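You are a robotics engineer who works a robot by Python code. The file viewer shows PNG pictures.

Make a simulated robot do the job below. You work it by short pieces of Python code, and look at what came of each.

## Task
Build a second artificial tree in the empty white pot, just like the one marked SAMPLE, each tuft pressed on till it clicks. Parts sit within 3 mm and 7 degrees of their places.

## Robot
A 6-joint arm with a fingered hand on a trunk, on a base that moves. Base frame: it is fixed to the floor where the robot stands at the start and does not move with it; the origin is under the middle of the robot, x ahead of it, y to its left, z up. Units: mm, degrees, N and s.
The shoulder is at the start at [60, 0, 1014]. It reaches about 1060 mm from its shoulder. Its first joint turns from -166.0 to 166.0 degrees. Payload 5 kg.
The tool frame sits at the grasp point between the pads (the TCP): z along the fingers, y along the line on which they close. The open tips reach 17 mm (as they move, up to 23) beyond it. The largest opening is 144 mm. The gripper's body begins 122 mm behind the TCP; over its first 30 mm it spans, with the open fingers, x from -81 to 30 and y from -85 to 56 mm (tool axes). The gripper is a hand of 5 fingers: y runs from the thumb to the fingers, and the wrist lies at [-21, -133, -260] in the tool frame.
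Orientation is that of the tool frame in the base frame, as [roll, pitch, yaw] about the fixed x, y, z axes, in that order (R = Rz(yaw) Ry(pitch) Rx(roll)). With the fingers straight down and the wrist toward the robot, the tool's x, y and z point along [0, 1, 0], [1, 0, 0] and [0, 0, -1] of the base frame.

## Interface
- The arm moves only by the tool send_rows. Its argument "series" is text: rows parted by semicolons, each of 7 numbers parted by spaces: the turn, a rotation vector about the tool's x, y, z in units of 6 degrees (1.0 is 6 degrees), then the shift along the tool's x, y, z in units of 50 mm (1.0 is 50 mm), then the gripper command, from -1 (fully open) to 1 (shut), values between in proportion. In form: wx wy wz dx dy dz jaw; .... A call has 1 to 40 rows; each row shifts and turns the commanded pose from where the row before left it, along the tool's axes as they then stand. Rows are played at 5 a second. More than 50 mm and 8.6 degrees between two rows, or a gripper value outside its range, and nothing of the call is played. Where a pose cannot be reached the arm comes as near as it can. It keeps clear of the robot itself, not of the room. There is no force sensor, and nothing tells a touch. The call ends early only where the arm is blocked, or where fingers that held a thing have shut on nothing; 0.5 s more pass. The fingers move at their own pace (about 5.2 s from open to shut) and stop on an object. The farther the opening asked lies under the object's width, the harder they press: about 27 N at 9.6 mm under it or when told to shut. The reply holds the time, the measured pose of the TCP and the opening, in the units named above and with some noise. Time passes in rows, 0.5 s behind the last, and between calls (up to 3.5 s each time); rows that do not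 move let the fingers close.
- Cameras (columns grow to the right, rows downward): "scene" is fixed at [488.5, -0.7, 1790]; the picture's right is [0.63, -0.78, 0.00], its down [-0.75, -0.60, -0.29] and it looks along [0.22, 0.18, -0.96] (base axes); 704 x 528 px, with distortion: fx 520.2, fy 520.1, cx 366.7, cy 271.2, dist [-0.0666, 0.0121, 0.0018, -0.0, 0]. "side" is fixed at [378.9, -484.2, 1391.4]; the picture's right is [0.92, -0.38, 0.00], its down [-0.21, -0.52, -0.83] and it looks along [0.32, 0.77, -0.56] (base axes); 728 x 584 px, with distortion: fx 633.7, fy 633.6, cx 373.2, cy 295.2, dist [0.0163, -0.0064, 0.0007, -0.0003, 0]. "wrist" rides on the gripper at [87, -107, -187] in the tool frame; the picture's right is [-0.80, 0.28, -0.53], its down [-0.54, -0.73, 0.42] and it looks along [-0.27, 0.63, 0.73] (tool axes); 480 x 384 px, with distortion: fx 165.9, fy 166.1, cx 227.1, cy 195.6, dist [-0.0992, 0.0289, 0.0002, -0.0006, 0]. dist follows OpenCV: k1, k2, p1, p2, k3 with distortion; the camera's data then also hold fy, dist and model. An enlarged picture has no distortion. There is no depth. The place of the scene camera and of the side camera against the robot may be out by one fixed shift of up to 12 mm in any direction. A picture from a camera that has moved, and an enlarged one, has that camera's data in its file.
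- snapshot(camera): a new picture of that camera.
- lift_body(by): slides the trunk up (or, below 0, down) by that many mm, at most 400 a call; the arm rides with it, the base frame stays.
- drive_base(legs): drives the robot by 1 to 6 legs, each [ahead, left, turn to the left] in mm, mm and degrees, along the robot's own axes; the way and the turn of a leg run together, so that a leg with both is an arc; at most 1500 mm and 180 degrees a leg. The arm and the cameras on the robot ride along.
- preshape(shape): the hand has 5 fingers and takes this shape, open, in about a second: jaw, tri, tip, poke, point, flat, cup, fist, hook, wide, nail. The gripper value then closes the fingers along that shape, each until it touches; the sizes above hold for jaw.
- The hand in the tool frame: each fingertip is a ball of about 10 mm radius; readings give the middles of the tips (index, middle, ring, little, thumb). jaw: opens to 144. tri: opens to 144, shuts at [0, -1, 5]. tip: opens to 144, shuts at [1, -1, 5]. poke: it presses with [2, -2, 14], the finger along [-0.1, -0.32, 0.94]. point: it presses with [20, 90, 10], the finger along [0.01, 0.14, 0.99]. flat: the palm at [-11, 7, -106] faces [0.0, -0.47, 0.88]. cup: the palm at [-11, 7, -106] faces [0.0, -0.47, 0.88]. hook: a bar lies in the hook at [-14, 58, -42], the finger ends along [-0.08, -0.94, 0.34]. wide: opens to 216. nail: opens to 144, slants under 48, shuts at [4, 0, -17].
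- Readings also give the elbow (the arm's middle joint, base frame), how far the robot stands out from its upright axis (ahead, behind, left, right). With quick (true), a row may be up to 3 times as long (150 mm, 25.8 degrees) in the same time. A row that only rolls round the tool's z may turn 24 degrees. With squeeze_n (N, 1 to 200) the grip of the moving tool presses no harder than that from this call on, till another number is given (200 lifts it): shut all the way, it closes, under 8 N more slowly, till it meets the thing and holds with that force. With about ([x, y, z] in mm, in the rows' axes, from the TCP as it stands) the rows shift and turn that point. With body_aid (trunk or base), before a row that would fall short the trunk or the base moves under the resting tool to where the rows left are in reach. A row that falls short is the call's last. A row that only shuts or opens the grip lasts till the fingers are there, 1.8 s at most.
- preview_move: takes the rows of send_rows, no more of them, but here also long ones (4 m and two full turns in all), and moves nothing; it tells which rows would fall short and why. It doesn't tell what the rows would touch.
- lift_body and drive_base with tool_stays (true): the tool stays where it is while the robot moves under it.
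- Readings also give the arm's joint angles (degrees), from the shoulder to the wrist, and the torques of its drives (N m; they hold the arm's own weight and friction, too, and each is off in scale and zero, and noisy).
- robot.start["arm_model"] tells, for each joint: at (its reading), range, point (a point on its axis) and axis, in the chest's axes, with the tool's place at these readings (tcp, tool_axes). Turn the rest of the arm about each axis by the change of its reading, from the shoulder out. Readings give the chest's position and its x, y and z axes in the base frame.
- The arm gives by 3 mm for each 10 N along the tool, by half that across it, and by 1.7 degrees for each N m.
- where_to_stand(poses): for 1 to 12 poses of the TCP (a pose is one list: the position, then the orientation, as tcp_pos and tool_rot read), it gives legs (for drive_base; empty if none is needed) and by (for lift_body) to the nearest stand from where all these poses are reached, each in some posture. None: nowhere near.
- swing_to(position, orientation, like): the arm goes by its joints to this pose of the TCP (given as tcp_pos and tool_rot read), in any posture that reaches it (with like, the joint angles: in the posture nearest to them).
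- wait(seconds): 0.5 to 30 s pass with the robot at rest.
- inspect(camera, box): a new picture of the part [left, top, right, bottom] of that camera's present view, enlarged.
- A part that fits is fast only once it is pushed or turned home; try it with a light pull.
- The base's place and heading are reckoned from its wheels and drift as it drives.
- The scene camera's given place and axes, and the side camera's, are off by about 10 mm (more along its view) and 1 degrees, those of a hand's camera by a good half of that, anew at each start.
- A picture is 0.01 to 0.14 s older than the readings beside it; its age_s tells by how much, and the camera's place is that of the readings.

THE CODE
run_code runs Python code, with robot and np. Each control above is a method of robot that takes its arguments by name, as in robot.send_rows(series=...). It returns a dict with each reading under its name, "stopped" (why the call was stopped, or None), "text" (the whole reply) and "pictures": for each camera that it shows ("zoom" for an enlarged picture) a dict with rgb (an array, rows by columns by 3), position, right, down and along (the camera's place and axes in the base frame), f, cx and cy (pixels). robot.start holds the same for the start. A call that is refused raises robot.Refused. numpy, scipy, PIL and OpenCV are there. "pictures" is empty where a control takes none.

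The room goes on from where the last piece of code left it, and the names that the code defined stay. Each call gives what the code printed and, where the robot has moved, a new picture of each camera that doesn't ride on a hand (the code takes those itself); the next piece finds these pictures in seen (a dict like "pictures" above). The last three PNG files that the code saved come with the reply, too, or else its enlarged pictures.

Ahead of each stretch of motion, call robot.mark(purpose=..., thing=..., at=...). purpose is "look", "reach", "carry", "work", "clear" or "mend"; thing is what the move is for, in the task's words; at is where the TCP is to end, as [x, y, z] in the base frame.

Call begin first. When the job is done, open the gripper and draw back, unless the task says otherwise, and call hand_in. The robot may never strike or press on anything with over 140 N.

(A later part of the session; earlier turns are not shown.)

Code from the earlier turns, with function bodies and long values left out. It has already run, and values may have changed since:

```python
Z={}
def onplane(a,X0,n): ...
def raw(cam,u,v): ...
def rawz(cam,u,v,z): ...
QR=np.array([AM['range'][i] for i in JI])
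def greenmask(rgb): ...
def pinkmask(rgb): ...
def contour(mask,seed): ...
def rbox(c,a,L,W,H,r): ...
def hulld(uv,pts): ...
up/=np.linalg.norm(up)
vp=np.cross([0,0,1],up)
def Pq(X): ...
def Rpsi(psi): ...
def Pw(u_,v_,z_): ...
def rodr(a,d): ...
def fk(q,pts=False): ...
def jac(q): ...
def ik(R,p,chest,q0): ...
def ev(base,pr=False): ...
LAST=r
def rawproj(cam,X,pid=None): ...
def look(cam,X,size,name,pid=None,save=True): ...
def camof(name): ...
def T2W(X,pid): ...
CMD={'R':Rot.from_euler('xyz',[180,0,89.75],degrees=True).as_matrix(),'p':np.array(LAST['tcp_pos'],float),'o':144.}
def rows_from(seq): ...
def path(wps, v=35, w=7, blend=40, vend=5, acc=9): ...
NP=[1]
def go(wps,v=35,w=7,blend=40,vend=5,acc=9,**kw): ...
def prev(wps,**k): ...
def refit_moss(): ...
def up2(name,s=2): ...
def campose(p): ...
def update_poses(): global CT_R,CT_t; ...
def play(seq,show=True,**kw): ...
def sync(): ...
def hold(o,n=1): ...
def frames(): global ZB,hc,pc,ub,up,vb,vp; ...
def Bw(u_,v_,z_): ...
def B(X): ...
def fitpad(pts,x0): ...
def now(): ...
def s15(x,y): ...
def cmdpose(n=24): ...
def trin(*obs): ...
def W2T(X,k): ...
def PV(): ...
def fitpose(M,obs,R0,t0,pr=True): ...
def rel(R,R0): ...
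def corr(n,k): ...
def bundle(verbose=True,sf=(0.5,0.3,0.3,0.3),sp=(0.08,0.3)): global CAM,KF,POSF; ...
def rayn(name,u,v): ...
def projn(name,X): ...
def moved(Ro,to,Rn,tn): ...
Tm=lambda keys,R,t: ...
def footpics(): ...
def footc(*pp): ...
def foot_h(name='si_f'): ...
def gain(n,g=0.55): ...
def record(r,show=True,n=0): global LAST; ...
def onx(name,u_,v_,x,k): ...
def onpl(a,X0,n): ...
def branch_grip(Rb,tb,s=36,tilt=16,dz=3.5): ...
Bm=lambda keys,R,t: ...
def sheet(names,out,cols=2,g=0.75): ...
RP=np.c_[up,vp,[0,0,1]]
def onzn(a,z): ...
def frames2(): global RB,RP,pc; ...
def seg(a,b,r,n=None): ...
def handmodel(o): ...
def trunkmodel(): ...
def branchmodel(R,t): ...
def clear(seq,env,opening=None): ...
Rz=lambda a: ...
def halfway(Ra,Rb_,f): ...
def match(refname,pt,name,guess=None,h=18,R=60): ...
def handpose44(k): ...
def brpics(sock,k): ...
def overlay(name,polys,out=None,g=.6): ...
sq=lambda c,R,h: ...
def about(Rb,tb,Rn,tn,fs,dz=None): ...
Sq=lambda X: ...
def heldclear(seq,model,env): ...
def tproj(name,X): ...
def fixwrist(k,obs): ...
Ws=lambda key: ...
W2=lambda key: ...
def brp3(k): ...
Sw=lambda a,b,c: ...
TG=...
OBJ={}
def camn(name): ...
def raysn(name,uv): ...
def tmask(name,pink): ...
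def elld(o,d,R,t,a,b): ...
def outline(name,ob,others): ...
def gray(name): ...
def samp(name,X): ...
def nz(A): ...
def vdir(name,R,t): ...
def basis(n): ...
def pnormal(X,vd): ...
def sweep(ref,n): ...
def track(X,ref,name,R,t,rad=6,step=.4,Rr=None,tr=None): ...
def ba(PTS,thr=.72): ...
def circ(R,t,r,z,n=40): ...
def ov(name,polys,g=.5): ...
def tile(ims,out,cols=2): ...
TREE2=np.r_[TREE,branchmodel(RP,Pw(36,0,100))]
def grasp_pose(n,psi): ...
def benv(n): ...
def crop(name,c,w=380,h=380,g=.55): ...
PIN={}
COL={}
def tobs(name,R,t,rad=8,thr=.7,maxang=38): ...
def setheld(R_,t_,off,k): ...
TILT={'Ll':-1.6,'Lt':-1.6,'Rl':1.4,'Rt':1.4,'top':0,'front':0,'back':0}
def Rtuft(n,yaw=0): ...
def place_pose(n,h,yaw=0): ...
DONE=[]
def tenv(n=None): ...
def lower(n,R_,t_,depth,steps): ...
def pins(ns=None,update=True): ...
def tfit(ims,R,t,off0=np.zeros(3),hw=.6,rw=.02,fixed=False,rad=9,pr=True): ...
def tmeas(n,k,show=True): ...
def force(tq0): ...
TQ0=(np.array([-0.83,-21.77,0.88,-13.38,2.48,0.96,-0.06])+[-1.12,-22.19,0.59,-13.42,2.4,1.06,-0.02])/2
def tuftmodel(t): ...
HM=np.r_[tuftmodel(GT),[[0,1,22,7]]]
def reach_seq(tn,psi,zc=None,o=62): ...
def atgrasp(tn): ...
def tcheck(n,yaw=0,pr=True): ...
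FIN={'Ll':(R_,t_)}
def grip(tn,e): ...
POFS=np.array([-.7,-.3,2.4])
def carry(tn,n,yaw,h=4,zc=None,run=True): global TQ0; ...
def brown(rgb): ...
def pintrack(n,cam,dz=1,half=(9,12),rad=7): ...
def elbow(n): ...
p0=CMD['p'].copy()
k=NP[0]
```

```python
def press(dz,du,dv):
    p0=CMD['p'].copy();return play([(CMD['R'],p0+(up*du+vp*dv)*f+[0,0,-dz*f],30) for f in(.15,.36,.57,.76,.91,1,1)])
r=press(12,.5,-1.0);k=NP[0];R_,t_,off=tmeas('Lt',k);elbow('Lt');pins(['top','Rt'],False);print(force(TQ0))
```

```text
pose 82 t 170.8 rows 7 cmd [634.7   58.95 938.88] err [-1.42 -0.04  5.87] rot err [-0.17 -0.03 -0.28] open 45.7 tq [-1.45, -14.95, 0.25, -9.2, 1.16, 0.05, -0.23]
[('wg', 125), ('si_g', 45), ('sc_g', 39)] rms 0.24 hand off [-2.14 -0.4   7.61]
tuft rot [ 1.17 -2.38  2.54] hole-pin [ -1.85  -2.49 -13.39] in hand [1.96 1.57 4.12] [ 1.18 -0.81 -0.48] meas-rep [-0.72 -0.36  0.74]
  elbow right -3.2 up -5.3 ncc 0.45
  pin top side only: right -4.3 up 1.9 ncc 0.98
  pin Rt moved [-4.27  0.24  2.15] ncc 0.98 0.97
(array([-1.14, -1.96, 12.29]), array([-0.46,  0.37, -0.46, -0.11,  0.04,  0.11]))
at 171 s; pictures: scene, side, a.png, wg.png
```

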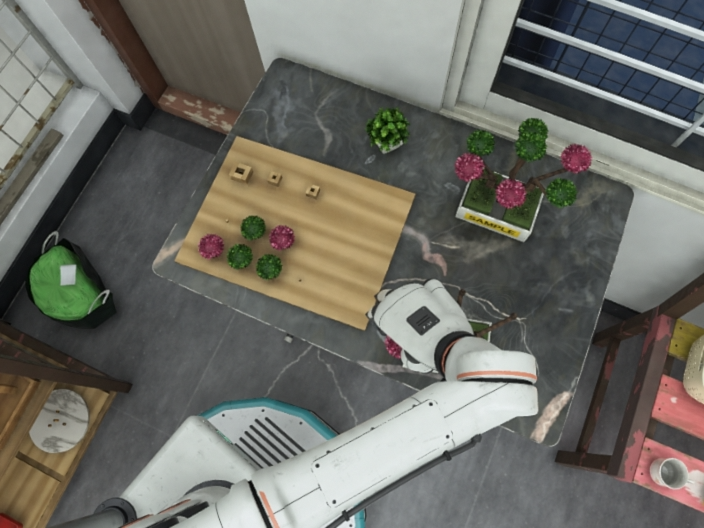

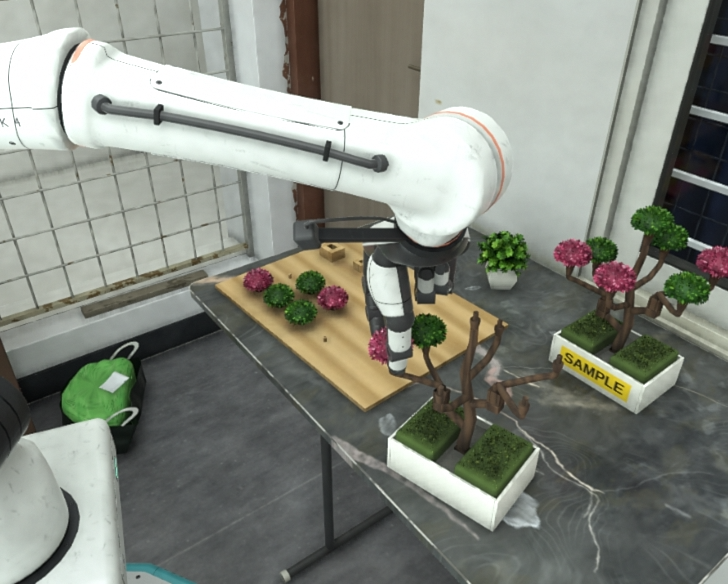

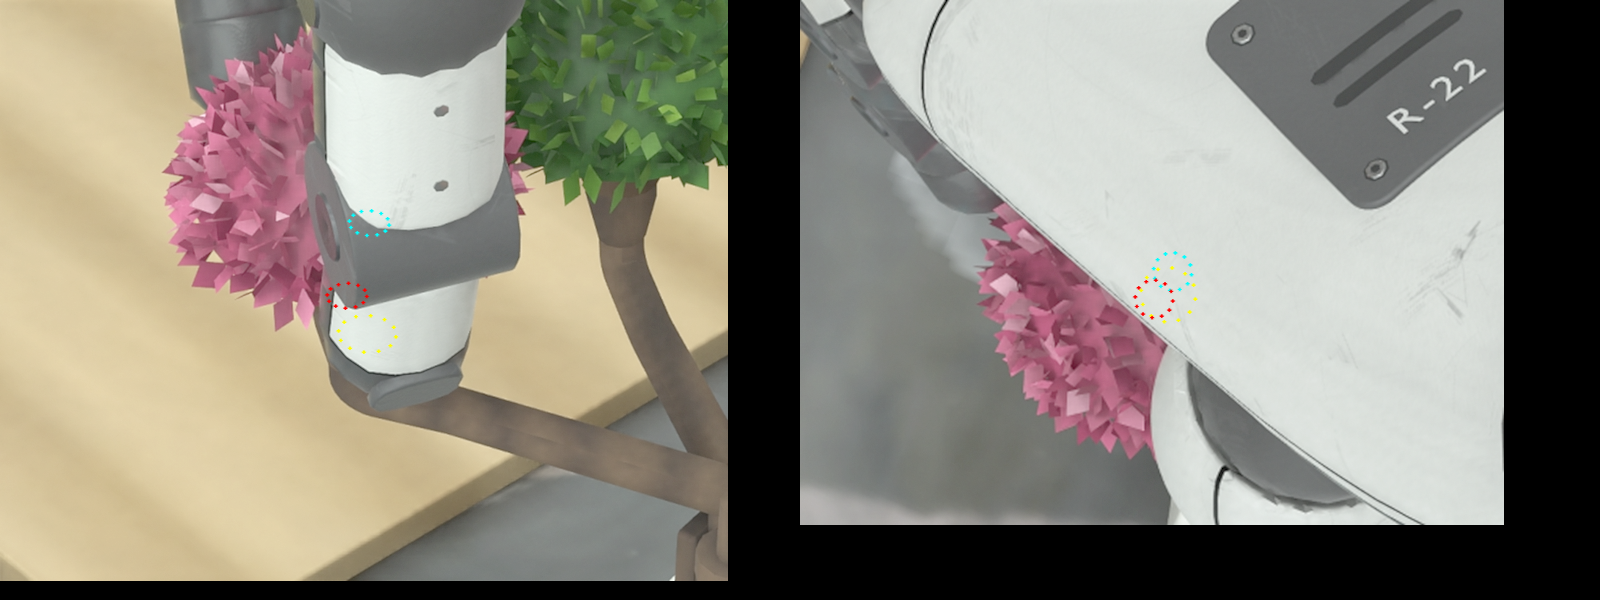

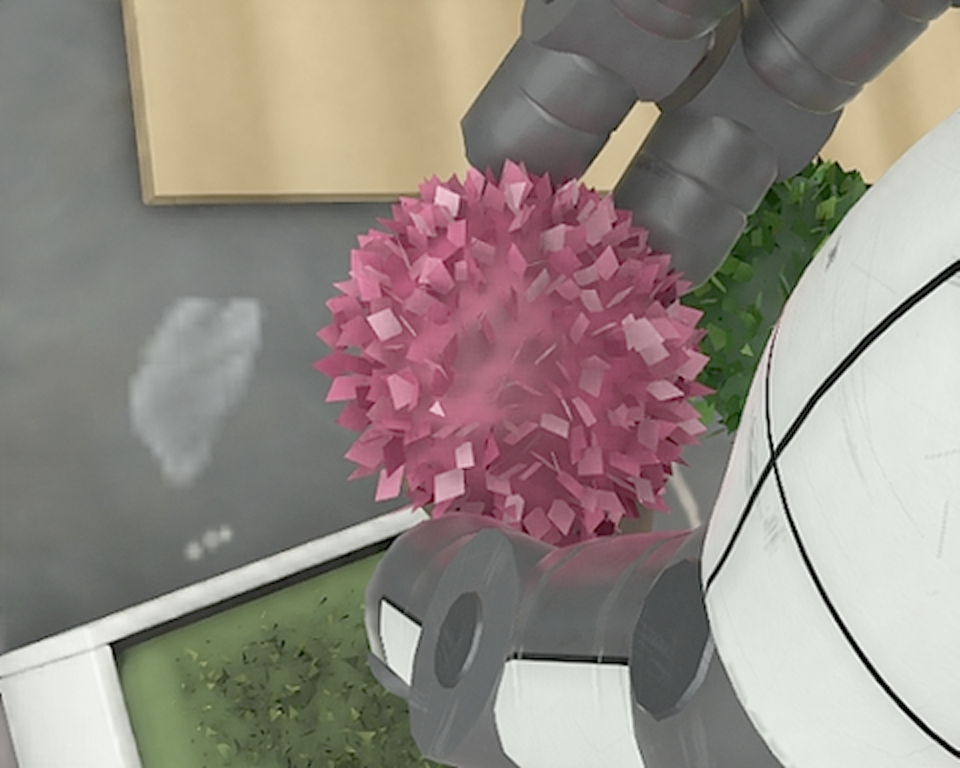

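```python
def sideshift(n):
    R0,t0=FIN[n];look('side',t0,110,'si_k',save=False);O=tobs('si_k',R0,t0,16,.75)
    if len(O)<8: print('  ',n,'hidden');return
    X=np.array([o[0] for o in O]);e=np.array([o[1] for o in O])-projn('si_k',X@R0.T+t0);m=np.median(e,0)/Z['si_k']['f']*np.linalg.norm(camn('si_k')[1]-t0);print('  tuft',n,'right %.1f up %.1f'%(m[0],-m[1]),len(O))
def pull(z,du,dv,what):
    p0=CMD['p'].copy();p1=np.r_[(p0+up*du+vp*dv)[:2],z];robot.mark(purpose='work',thing='light pull on the '+what+' tuft',at=list(p1))
    return play([(CMD['R'],p0+(p1-p0)*[g,g,f],30) for f,g in[(.25,.05),(.55,.3),(.8,.9),(1,1),(1,1)]])
sideshift('Ll')
r=pull(948.6,1.2,.3,'pink');k=NP[0];R_,t_,off=tmeas('Lt',k);sideshift('Ll');pins(['top','Rt'],False);print(force(TQ0))
```

```text
tuft Ll right -3.1 up -0.7 117
pose 83 t 171.9 rows 5 cmd [635.55  58.05 948.6 ] err [-1.15 -0.65  0.13] rot err [-0.13  0.18 -0.16] open 45.2 tq [-1.38, -20.04, 0.37, -13.26, 2.27, 1.72, 0.03]
[('wg', 111), ('si_g', 44), ('sc_g', 39)] rms 0.24 hand off [-1.79 -1.04  1.84]
tuft rot [-0.12 -1.66  2.78] hole-pin [-0.1  -2.71 -9.87] in hand [1.89 1.52 4.54] [-0.08 -0.06 -0.22] meas-rep [-0.65 -0.4   0.72]
  tuft Ll right -1.3 up -0.1 108
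  pin top side only: right -4.6 up 0.2 ncc 0.98
  pin Rt moved [-3.52 -1.71  2.08] ncc 0.98 0.98
(array([0.49, 0.31, 0.34]), array([-0.44,  0.9 , -0.85, -0.16,  0.14,  0.1 ]))
at 172 s; pictures: scene, side, a.png, wg.png
```

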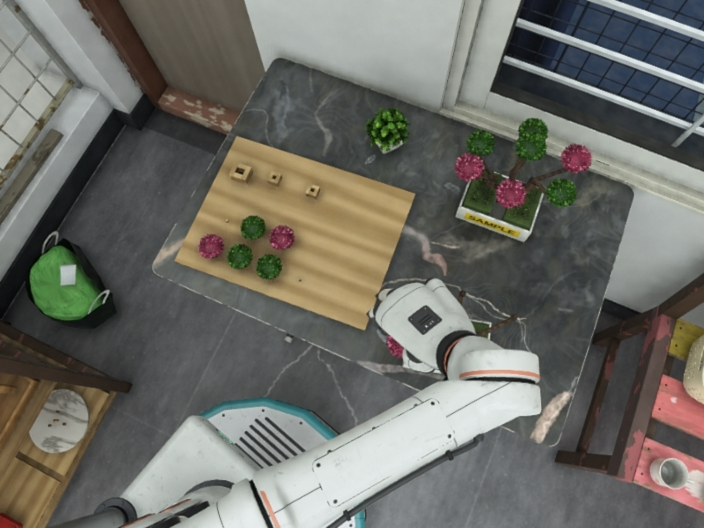

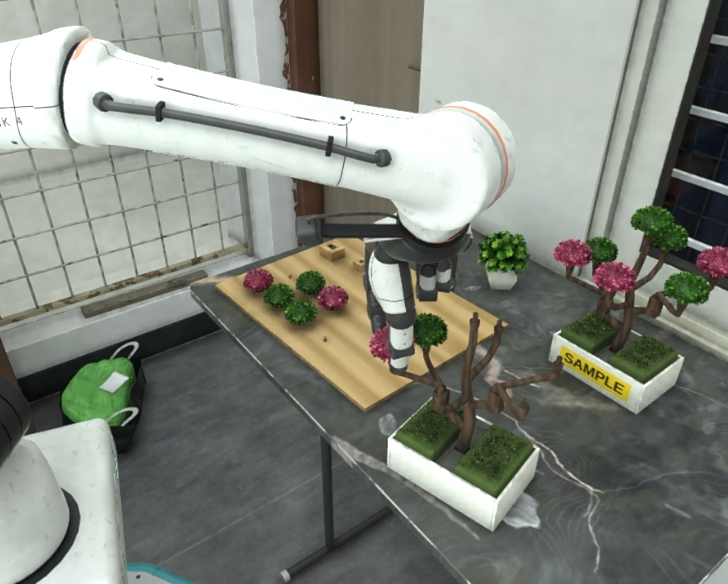

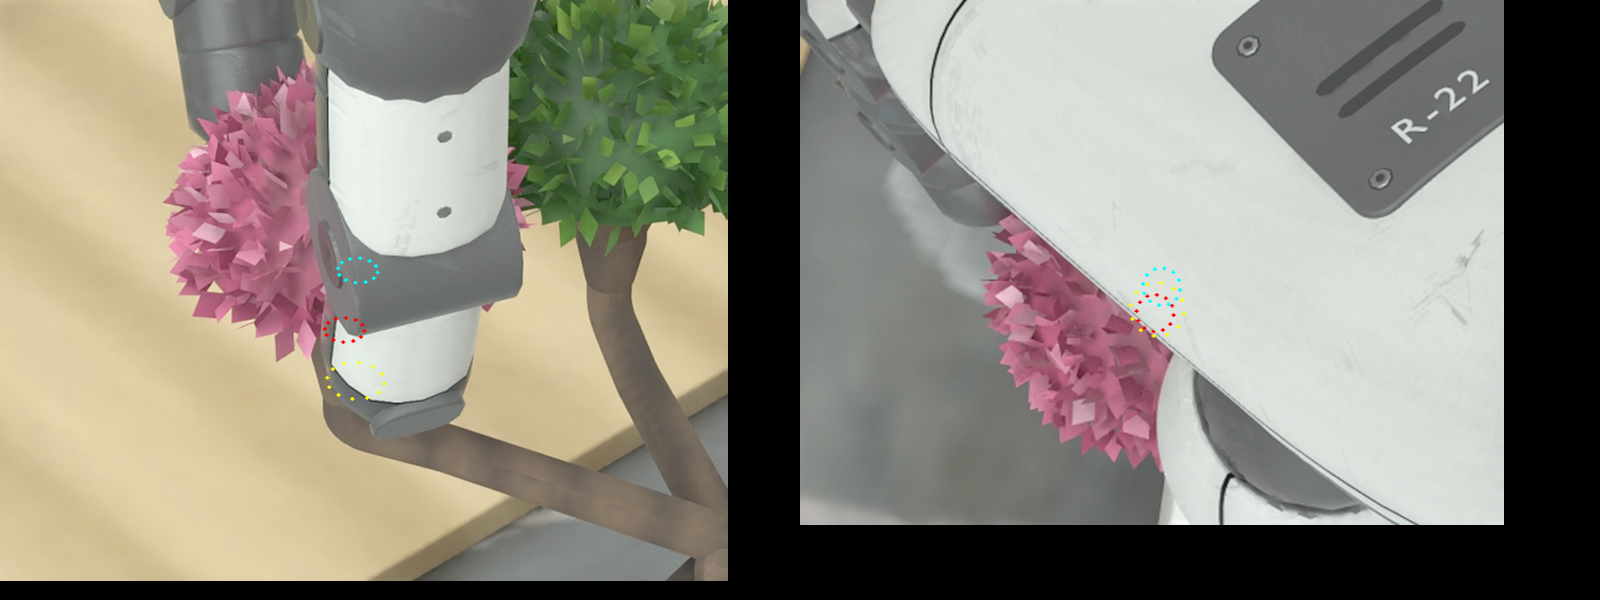

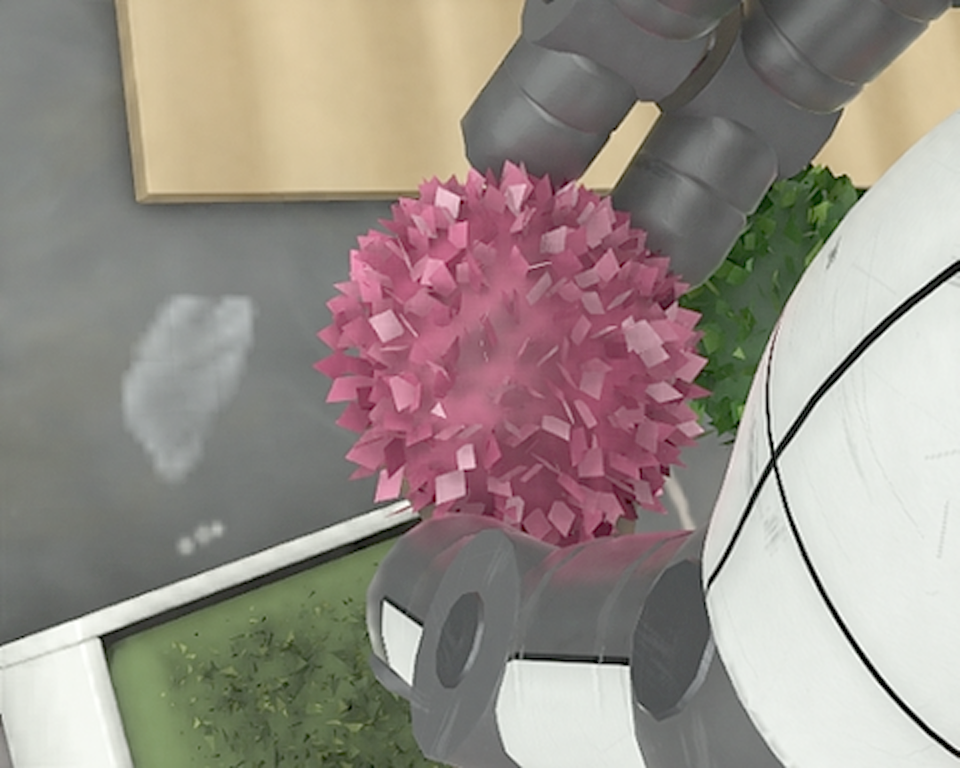

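```python
def release(n,dz,du=0,dv=0):
    p0=CMD['p'].copy();p1=p0+[0,0,-dz]+up*du+vp*dv
    robot.mark(purpose='clear',thing='tuft, seated on its pin',at=list(p1+[0,0,60]))
    play([(CMD['R'],(p0+p1)/2,30),(CMD['R'],p1,30),(CMD['R'],p1,62)]);R_,t_,off=tmeas(n,NP[0],False);FIN[n]=(R_,t_);DONE.append(n)
def tcheck(n,pr=False):
    R0,t0=FIN[n];look('side',t0,110,'si_k',save=False);look('scene',t0,110,'sc_k',save=False)
    if min(len(tobs(i,R0,t0,14,.8)) for i in('si_k','sc_k'))<12: print(' ',n,'partly hidden');return
    R_,t_,off=tfit(['si_k','sc_k'],R0,t0,rad=14,pr=pr);FIN[n]=(R_,t_);print(' ',n,'rot',rel(R_,RP),'vs sample',Pq(t_)-Sq(OBJ['S'+n]['t']))
NOW={}
def bcheck(tn):
    ob=OBJ[tn];look('side',ob['t'],110,'si_k',save=False);look('scene',ob['t'],110,'sc_k',save=False);R_,t_,off=tfit(['si_k','sc_k'],ob['R'],ob['t']);print(tn,'moved',t_-ob['t'],rel(R_,ob['R']));return t_-ob['t']
release('Lt',2.4,-.8,.8)
dG=bcheck('G1');bcheck('P3')
env=tenv()
for n in['front','Rl']:
    c=Pw(*TG[n]);print(n,[(ps,min(x[0] for x in clear([(Rpsi(ps),c+[0,0,5+h],62) for h in(0,15,30,50)],tenv(n)))) for ps in(-40,-30,-20,-10,60,70,76,85)])
GOFF=np.array([.3,.3,-.5])+dG*[1,1,0]
seq=reach_seq('G1',63,zc=1025)
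```

```text
pose 84 t 173.8 rows 3 cmd [635.86  59.14 946.2 ] err [-1.21  0.02  1.06] rot err [-0.06  0.2  -0.17] open 62.3 tq [-1.2, -20.41, 0.37, -13.24, 2.38, 1.51, -0.05]
[('wg', 121), ('si_g', 47), ('sc_g', 38)] rms 0.25 hand off [-1.64 -0.34  3.25]
tuft rot [ 0.67 -2.85  2.62] hole-pin [ -0.65  -1.15 -11.27] in hand [1.71 1.27 4.98] [ 0.68 -1.27 -0.39] meas-rep [-0.43 -0.36  1.19]
[('si_k', 140), ('sc_k', 189)] rms 0.18 hand off [0. 0. 0.]
G1 moved [ 0.13 -0.13  0.04] [ 0.16  0.12 -0.1 ]
[('si_k', 132), ('sc_k', 173)] rms 0.18 hand off [0. 0. 0.]
P3 moved [ 0.14 -0.01 -0.03] [ 0.02  0.09 -0.  ]
front [(-40, 29), (-30, 27), (-20, 19), (-10, 10), (60, 2), (70, -4), (76, -5), (85, 0)]
Rl [(-40, 35), (-30, 28), (-20, 21), (-10, 16), (60, 15), (70, 21), (76, 20), (85, 19)]
tree [1, 9, 27, 44, 48, 55, 69, 92, 120, 144, 169, 190, 206, 223, 237, 242, 247, 245, 236, 226, 219, 217] board [74, 51, 29, 16, 11, 11] every row is in reach
fingertips at the last pose, as now be
at 174 s; pictures: scene, side, wg.png
```

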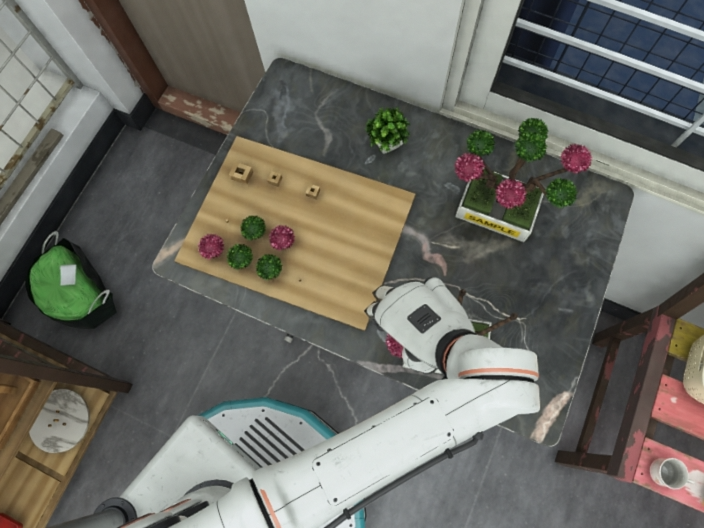

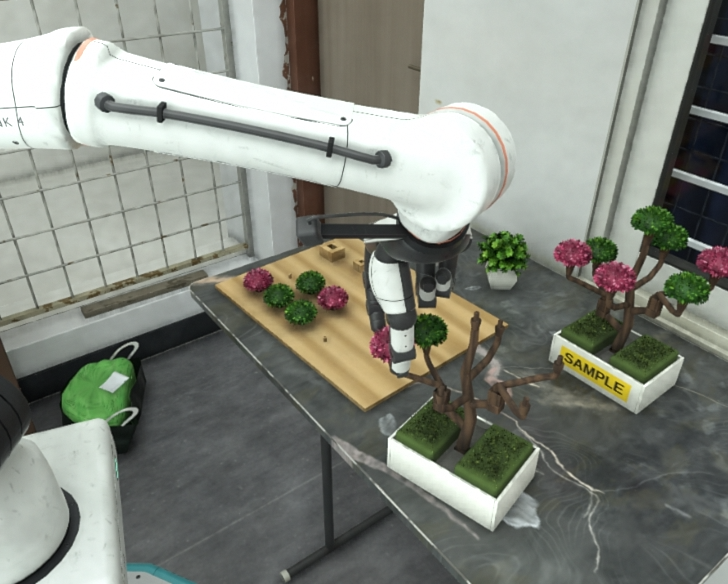

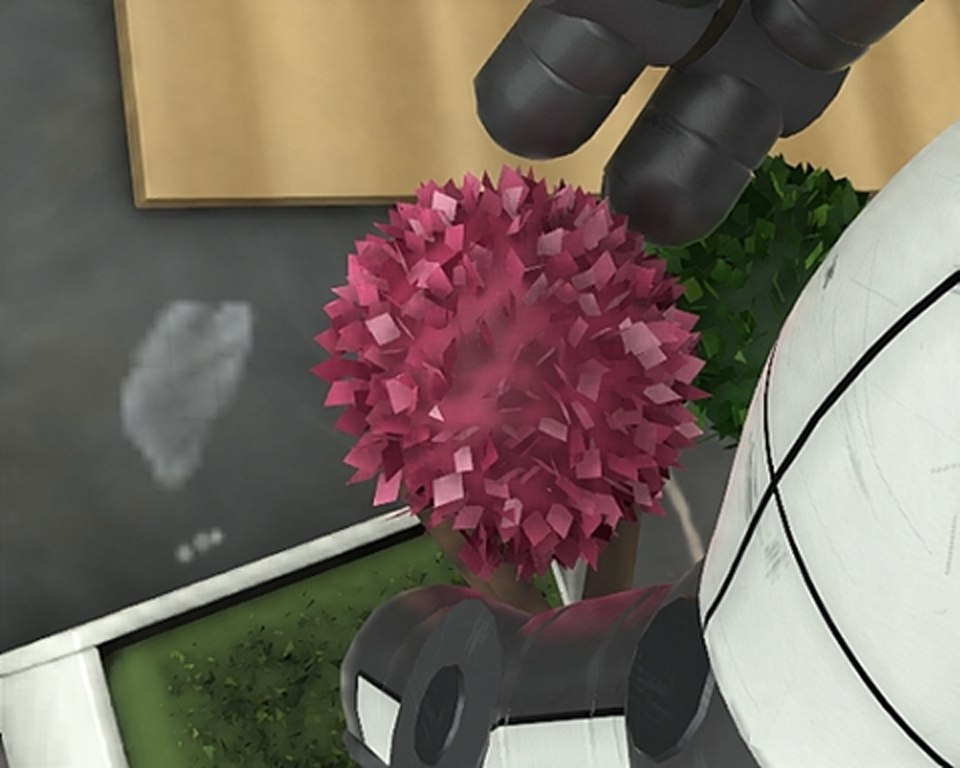

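```python
def tenv(n=None):
    e=np.concatenate([TREE2]+[tuftmodel(FIN[m][1]) for m in DONE if m!=n])
    return e if n is None else e[np.linalg.norm(e[:,:2]-Pw(*TG[n])[:2],axis=1)>8]
def pinview(n):
    look('side',COL[n],50,'si_v',save=False);look('scene',COL[n],50,'sc_v',save=False)
    tile([ov(i,[(circ(RP,PIN[n],2,0,12),(0,255,255)),(circ(RP,COL[n],6,0,24),(255,255,0))],.55) for i in('si_v','sc_v')],'b')
robot.mark(purpose='reach',thing='green tuft',at=list(seq[-1][1]))
r=play(seq);e=atgrasp('G1');pins();tcheck('Ll');tcheck('Lt');pinview('Rl')
look('side',FIN['Lt'][1]+[0,0,-15],60,'si_k');gain('si_k',.5)
```

```text
pose 85 t 178.6 rows 22 cmd [652.22 457.33 797.08] err [ 1.98 -1.16 -1.72] rot err [-0.3   0.23 -0.13] open 62.3 tq [-1.59, -24.26, 0.3, -13.41, 1.53, -0.33, -0.06]
[('wg', 131)] rms 0.25 hand off [ 1.59 -0.96 -1.06]
tuft in tool [2.16 0.79 3.44]
  pin top moved [-4.17  0.65  0.24] ncc 0.98 0.90
  pin back moved [-3.27  0.63 -0.35] ncc 0.82 0.98
  pin front moved [-2.34  0.92 -1.15] ncc 0.86 0.96
  pin Rt moved [-3.49  0.32  1.77] ncc 0.98 0.98
  pin Rl moved [-3.3   0.35  1.79] ncc 0.98 0.99
  Ll rot [-0.15 -2.88  4.37] vs sample [-4.32  1.56 -2.42]
  Lt rot [-0.08 -3.    2.49] vs sample [-5.77  1.36 -2.36]
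at 179 s; pictures: scene, side, wg.png, b.png, si_k.png
```

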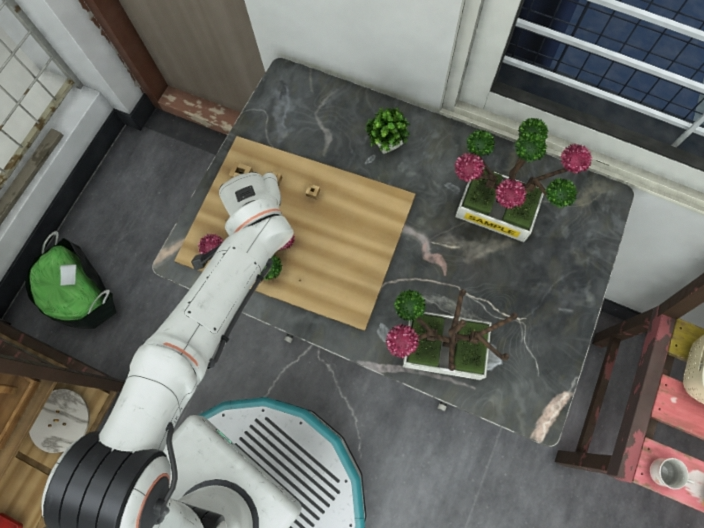

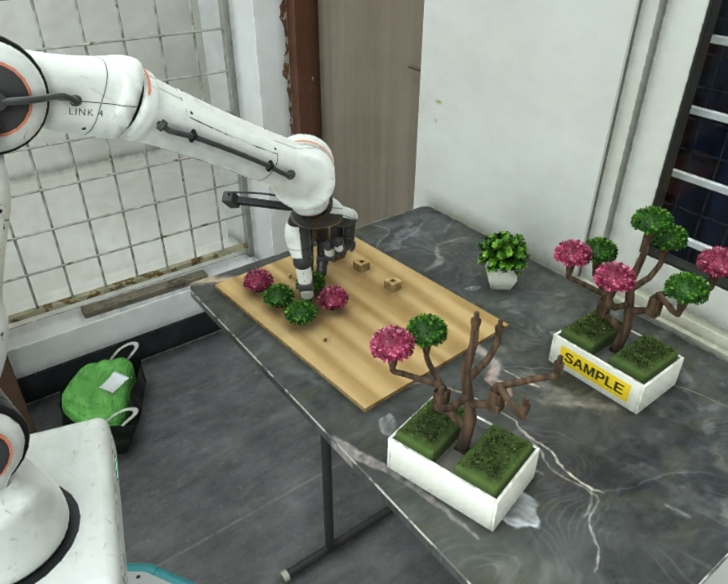

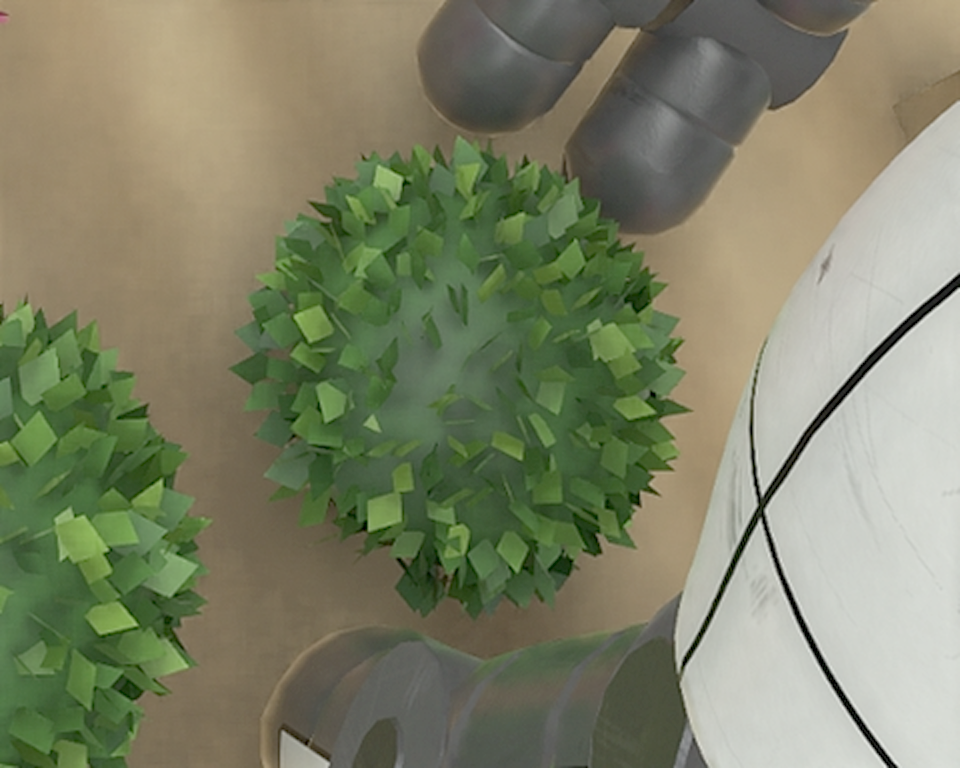

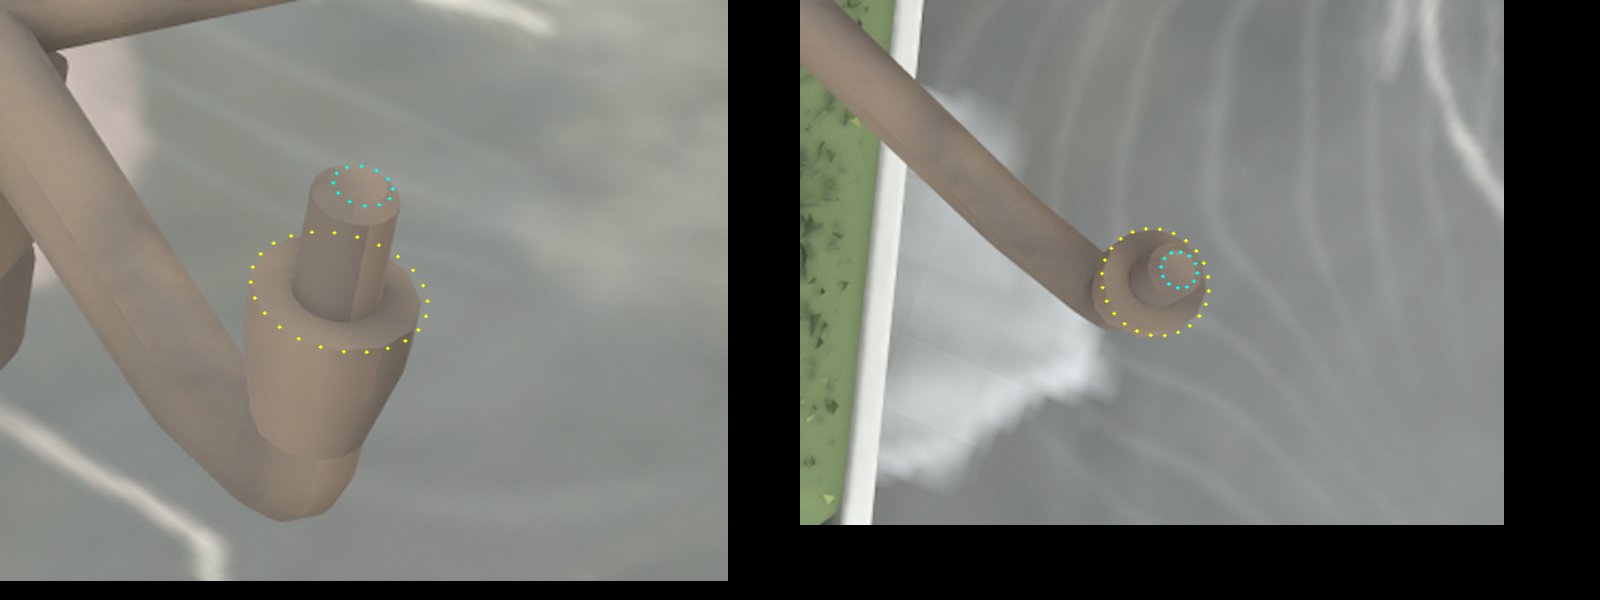

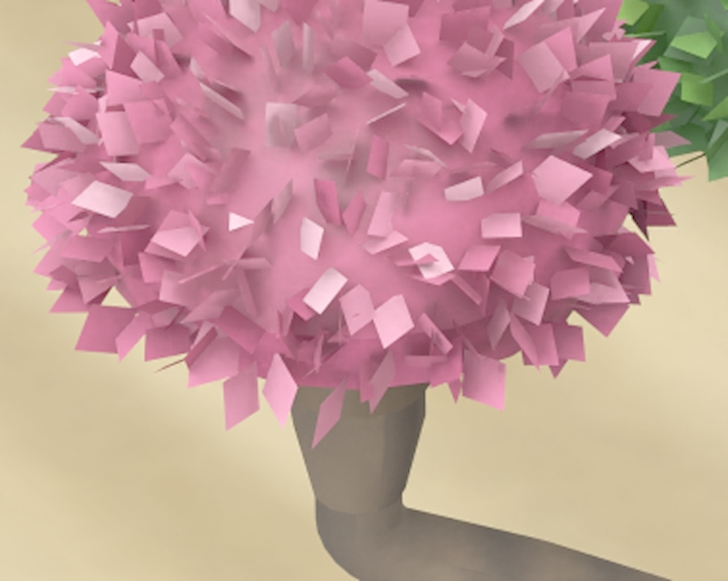

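```python
PIN['Rl']=PIN['Rl']-up*.4;COL['Rl']=COL['Rl']-up*.3;TILT['Rl']=1.2
grip('G1',e)
R_,t_,off=carry('G1','Rl',0,h=3.5,zc=1075)
```

```text
pose 86 t 180.1 rows 2 cmd [651.03 457.74 798.09] err [ 1.41 -0.49 -1.39] rot err [-0.33  0.22 -0.11] open 44.8 tq [-1.23, -22.94, 0.39, -14.02, 1.39, -0.17, 0.04]
[('wg', 125), ('si_g', 29)] rms 0.23 hand off [ 1.05 -0.48 -0.63]
rot [ 0.88  0.68 -1.4 ] moved [-0.23  0.41 -0.18] in hand [0.6  1.04 5.05]
hand [49, 52, 50, 41, 35, 31, 27, 27, 27] tuft [46, 63, 66, 61, 49, 37, 30, 28, 28] psi 75.2
Traceback (most recent call last):
  File "code147", line 3, in <module>
    R_,t_,off=carry('G1','Rl',0,h=3.5,zc=1075)
              ~~~~~^^^^^^^^^^^^^^^^^^^^^^^^^^^
  File "code137", line 12, in carry
    assert min(a)>3 and min(b)>3 and pv.startswith('every row'),pv
           ^^^^^^^^^^^^^^^^^^^^^^^^^^^^^^^^^^^^^^^^^^^^^^^^^^^^
AssertionError: would fall short: row 22 (row 22: joint 5 at its end (1 is at the shoulder); short by 6.0 mm and 0.0 degrees; another posture of the arm reaches the last pose; with body_aid the robot looks for a place from which the rows are in reach)
fingertips at the last pose, as now bent (base frame): [[713.0, -55.0, 983.0], [737.0, -61.0, 982.0], [750.0, -109.0, 1073.0], [765.0, -114.0, 1082.0], [708.0, -123.0, 985.0]]
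at 180 s; pictures: scene, side, wg.png
```

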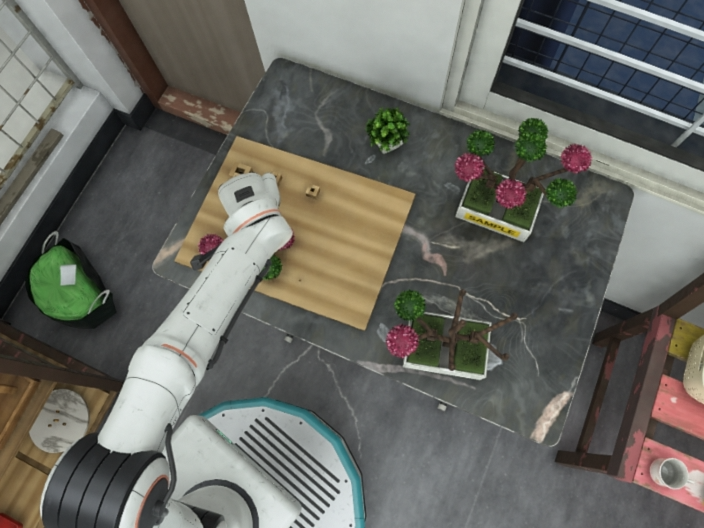

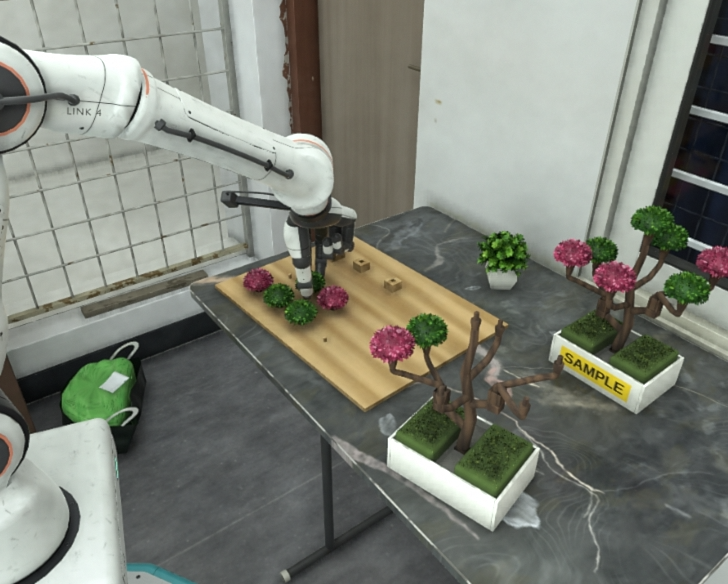

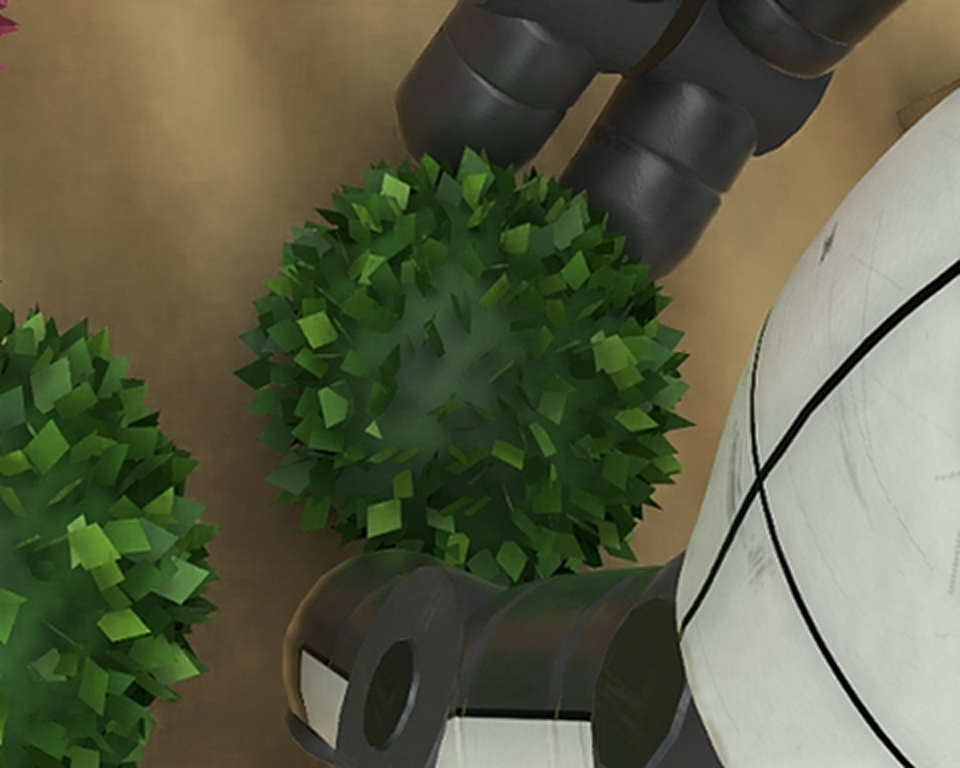

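```python
print(QR,LAST['chest position'])
q0=np.array([29.8,16.2,84.5,18.3,81.5,-132.9])
for dz in(0,-60,-110,-150):
    print('trunk',dz)
    for n,ps in[('Rl',75),('Rt',75),('back',75),('top',75),('front',-25)]:
        out=[]
        for h in(-8,15,45,75):
            q,e_=ik(Rpsi(ps),Pw(*TG[n])+[0,0,5+h],np.array([102,133,904.+dz]),q0);out.append((q[4].round(),q[5].round(),round(e_)))
        print(' ',n,[tuple(int(x) for x in o) for o in out])
    for n,ps in[('P3',63),('G3',63),('P2',-35)]:
        q,e_=ik(*grasp_pose(n,ps),np.array([102,133,904.+dz]),np.array(LAST['joint angles'])[[0,1,3,4,5,6]]);print(' ',n,q.round(),round(e_))
```

```text
[[-164.  164.]
 [ -84.  118.]
 [   2.  147.]
 [-164.  164.]
 [-164.  164.]
 [-172.  172.]] [102.4, 134.5, 905.8]
trunk 0
  Rl [(130, -150, 0), (135, -151, 0), (145, -154, 0), (163, -164, 0)]
  Rt [(142, -147, 0), (164, -163, 82), (164, -172, 601), (164, -172, 616)]
  back [(118, -134, 0), (123, -135, 0), (130, -136, 0), (139, -138, 0)]
  top [(126, -141, 0), (131, -142, 0), (139, -144, 0), (150, -148, 0)]
  front [(48, -5, 0), (52, -6, 0), (57, -8, 0), (62, -10, 0)]
  P3 [-33.   5. 119.  30.  33. -68.] 0
  G3 [-16.   3. 121.  34.  44. -91.] 0
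  P2 [-40.  16. 105. -62.  67.  80.] 0
trunk -60
  Rl [(147, -156, 0), (163, -164, 0), (164, -172, 590), (164, -172, 604)]
  Rt [(164, -172, 604), (164, -172, 616), (164, -172, 631), (164, -172, 646)]
  back [(132, -136, 0), (139, -138, 0), (164, -155, 62), (164, -172, 653)]
  top [(141, -145, 0), (150, -148, 0), (164, -172, 633), (164, -172, 647)]
  front [(58, -9, 0), (62, -10, 0), (67, -12, 0), (72, -14, 0)]
  P3 [-33.   1. 114.  20.  41. -61.] 0
  G3 [-16.  -1. 116.  25.  52. -85.] 0
  P2 [-40.  12. 101. -61.  74.  72.] 0
trunk -110
  Rl [(164, -172, 588), (164, -172, 599), (164, -172, 614), (164, -172, 629)]
  Rt [(164, -172, 629), (164, -172, 641), (164, -172, 656), (164, -172, 671)]
  back [(164, -151, 37), (164, -172, 648), (164, -172, 663), (164, -172, 678)]
  top [(164, -172, 631), (164, -172, 642), (164, -172, 657), (164, -172, 672)]
  front [(67, -12, 0), (71, -13, 0), (76, -16, 0), (81, -18, 0)]
  P3 [-33.  -1. 109.  14.  49. -58.] 0
  G3 [-16.  -3. 112.  19.  59. -81.] 0
  P2 [-40.  10.  96. -62.  80.  65.] 0
trunk -150
  Rl [(164, -172, 607), (164, -172, 619), (164, -172, 634), (164, -172, 650)]
  Rt [(164, -172, 649), (164, -172, 661), (164, -172, 677), (164, -172, 693)]
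  back [(164, -172, 656), (164, -172, 668), (164, -172, 684), (164, -172, 699)]
  top [(164, -172, 650), (164, -172, 662), (164, -172, 677), (164, -172, 693)]
  front [(74, -15, 0), (78, -16, 0), (83, -19, 0), (89, -21, 0)]
  P3 [-33.  -2. 105.  10.  55. -56.] 0
  G3 [-16.  -4. 107.  15.  64. -79.] 0
  P2 [-40.   9.  92. -63.  86.  60.] 0
at 180 s; pictures: none, as the robot has not moved
```

```python
for dz in(60,85,110):
    print('trunk',dz)
    for n,ps in[('Rl',75),('Rt',72),('back',75),('top',75),('front',-25)]:
        out=[]
        for h in(-8,15,45,75):
            q,e_=ik(Rpsi(ps),Pw(*TG[n])+[0,0,5+h],np.array([102,133,904.+dz]),q0);out.append((q[4].round(),q[5].round(),round(e_)))
        print(' ',n,[tuple(int(x) for x in o) for o in out])
    for n,ps in[('P3',63),('G2',63),('G3',63),('P2',-35)]:
        q,e_=ik(*grasp_pose(n,ps),np.array([102,133,904.+dz]),np.array(LAST['joint angles'])[[0,1,3,4,5,6]]);print(' ',n,q.round(),round(e_))
```

```text
trunk 60
  Rl [(118, -148, 0), (122, -149, 0), (128, -150, 0), (135, -151, 0)]
  Rt [(120, -139, 0), (124, -140, 0), (132, -141, 0), (148, -146, 0)]
  back [(108, -134, 0), (112, -134, 0), (117, -134, 0), (123, -135, 0)]
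  top [(115, -140, 0), (119, -140, 0), (124, -141, 0), (131, -142, 0)]
  front [(38, -1, 0), (42, -2, 0), (47, -4, 0), (52, -6, 0)]
  P3 [-33.  11. 122.  45.  26. -80.] 0
  G2 [-25.   9. 124.  46.  32. -92.] 0
  G3 [ -16.    9.  124.   45.   38. -101.] 0
  P2 [-40.  20. 108. -64.  60.  89.] 0
trunk 85
  Rl [(114, -148, 0), (118, -148, 0), (123, -149, 0), (129, -150, 0)]
  Rt [(115, -139, 0), (119, -139, 0), (126, -140, 0), (134, -141, 0)]
  back [(104, -135, 0), (108, -134, 0), (112, -134, 0), (118, -134, 0)]
  top [(111, -140, 0), (115, -140, 0), (120, -140, 0), (126, -141, 0)]
  front [(34, 1, 0), (38, -1, 0), (43, -3, 0), (48, -5, 0)]
  P3 [-33.  13. 122.  52.  24. -87.] 0
  G2 [-25.  12. 125.  53.  29. -98.] 0
  G3 [ -16.   12.  125.   51.   36. -106.] 0
  P2 [-40.  23. 109. -65.  58.  93.] 0
trunk 110
  Rl [(110, -148, 0), (114, -148, 0), (119, -148, 0), (124, -149, 0)]
  Rt [(111, -139, 0), (115, -139, 0), (120, -139, 0), (127, -140, 0)]
  back [(101, -135, 0), (104, -135, 0), (108, -134, 0), (113, -134, 0)]
  top [(107, -140, 0), (111, -140, 0), (115, -140, 0), (121, -141, 0)]
  front [(30, 3, 0), (34, 1, 0), (39, -1, 0), (44, -3, 0)]
  P3 [-33.  16. 123.  62.  22. -96.] 0
  G2 [ -25.   15.  125.   61.   28. -105.] 0
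  G3 [ -16.   14.  126.   57.   34. -112.] 0
  P2 [-40.  25. 109. -67.  56.  97.] 0
at 180 s; pictures: none, as the robot has not moved
```

```python
robot.mark(purpose='carry',thing='green tuft to the low pin of the right branch',at=list(place_pose('Rl',3.5,0)[1]))
r=robot.lift_body(by=70);print(r['stopped'],r['opening']);CMD['p']=CMD['p']+[0,0,70];record(r)
Rc,tc,ec=cmdpose();print(tc-CMD['p'],rel(Rc,CMD['R']),ec);CMD['R'],CMD['p']=Rc,tc
def carry(tn,n,yaw,h=4,zc=None,run=True,up0=70):
    Rp,pp=place_pose(n,h,yaw);pp=pp-POFS;p0=CMD['p'].copy();zc=zc or pp[2]+45
    seq=path(([(p0+[0,0,up0],None,None)] if up0 else [])+[(np.r_[p0[:2]*.55+pp[:2]*.45,zc],halfway(CMD['R'],Rp,.5),None),(np.r_[pp[:2],zc],Rp,None),(pp,Rp,None)],blend=50,vend=2,acc=7);seq.append(seq[-1])
    a,b=[c[0] for c in clear(seq,tenv(n),49)],heldclear(seq,HM,tenv(n));print('hand',min(a),a[-9:],'tuft',min(b),b[-9:],'psi',np.degrees(np.arctan2(Rp[1,1],Rp[0,1])).round(1));pv=robot.preview_move(series=rows_from(seq))['text']
    assert min(a)>3 and min(b)>3 and pv.startswith('every row'),pv
    if not run: return
    robot.mark(purpose='carry',thing=('pink' if tn[0]=='P' else 'green')+' tuft to its pin on the tree',at=list(pp))
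    r=play(seq);global TQ0;TQ0=np.array(r['joint torques']);return tmeas(n,NP[0])
R_,t_,off=carry('G1','Rl',0,h=3.5,zc=1070,up0=0)
```

```text
None 44.7
pose 87 t 181.5 rows 0 cmd [651.03 457.74 868.09] err [ 1.84 -0.47 -2.1 ] rot err [-0.25 -0.01 -0.12] open 44.7 tq [-1.05, -23.82, 0.79, -14.0, 1.31, -0.1, 0.03]
[ 1.38 -0.84 -1.49] [ 0.16 -0.04  0.19] 0.4931912885439397
hand 27 [46, 47, 48, 42, 36, 31, 28, 27, 27] tuft 28 [36, 56, 64, 62, 50, 38, 30, 28, 28] psi 75.2
pose 88 t 187.7 rows 26 cmd [718.05 -89.98 987.97] err [ 1.84 -0.31  0.37] rot err [-0.08  0.28 -0.13] open 44.5 tq [-1.15, -31.11, 0.1, -12.15, 2.32, 1.83, 0.01]
[('wg', 119), ('si_g', 76), ('sc_g', 78)] rms 0.29 hand off [ 0.16 -0.06  2.38]
tuft rot [0.13 1.02 0.59] hole-pin [1.16 0.56 4.3 ] in hand [0.31 0.21 4.23] [ 0.12 -0.18  0.59] meas-rep [-1.69  0.26  1.01]
at 188 s; pictures: scene, side, a.png, wg.png
```

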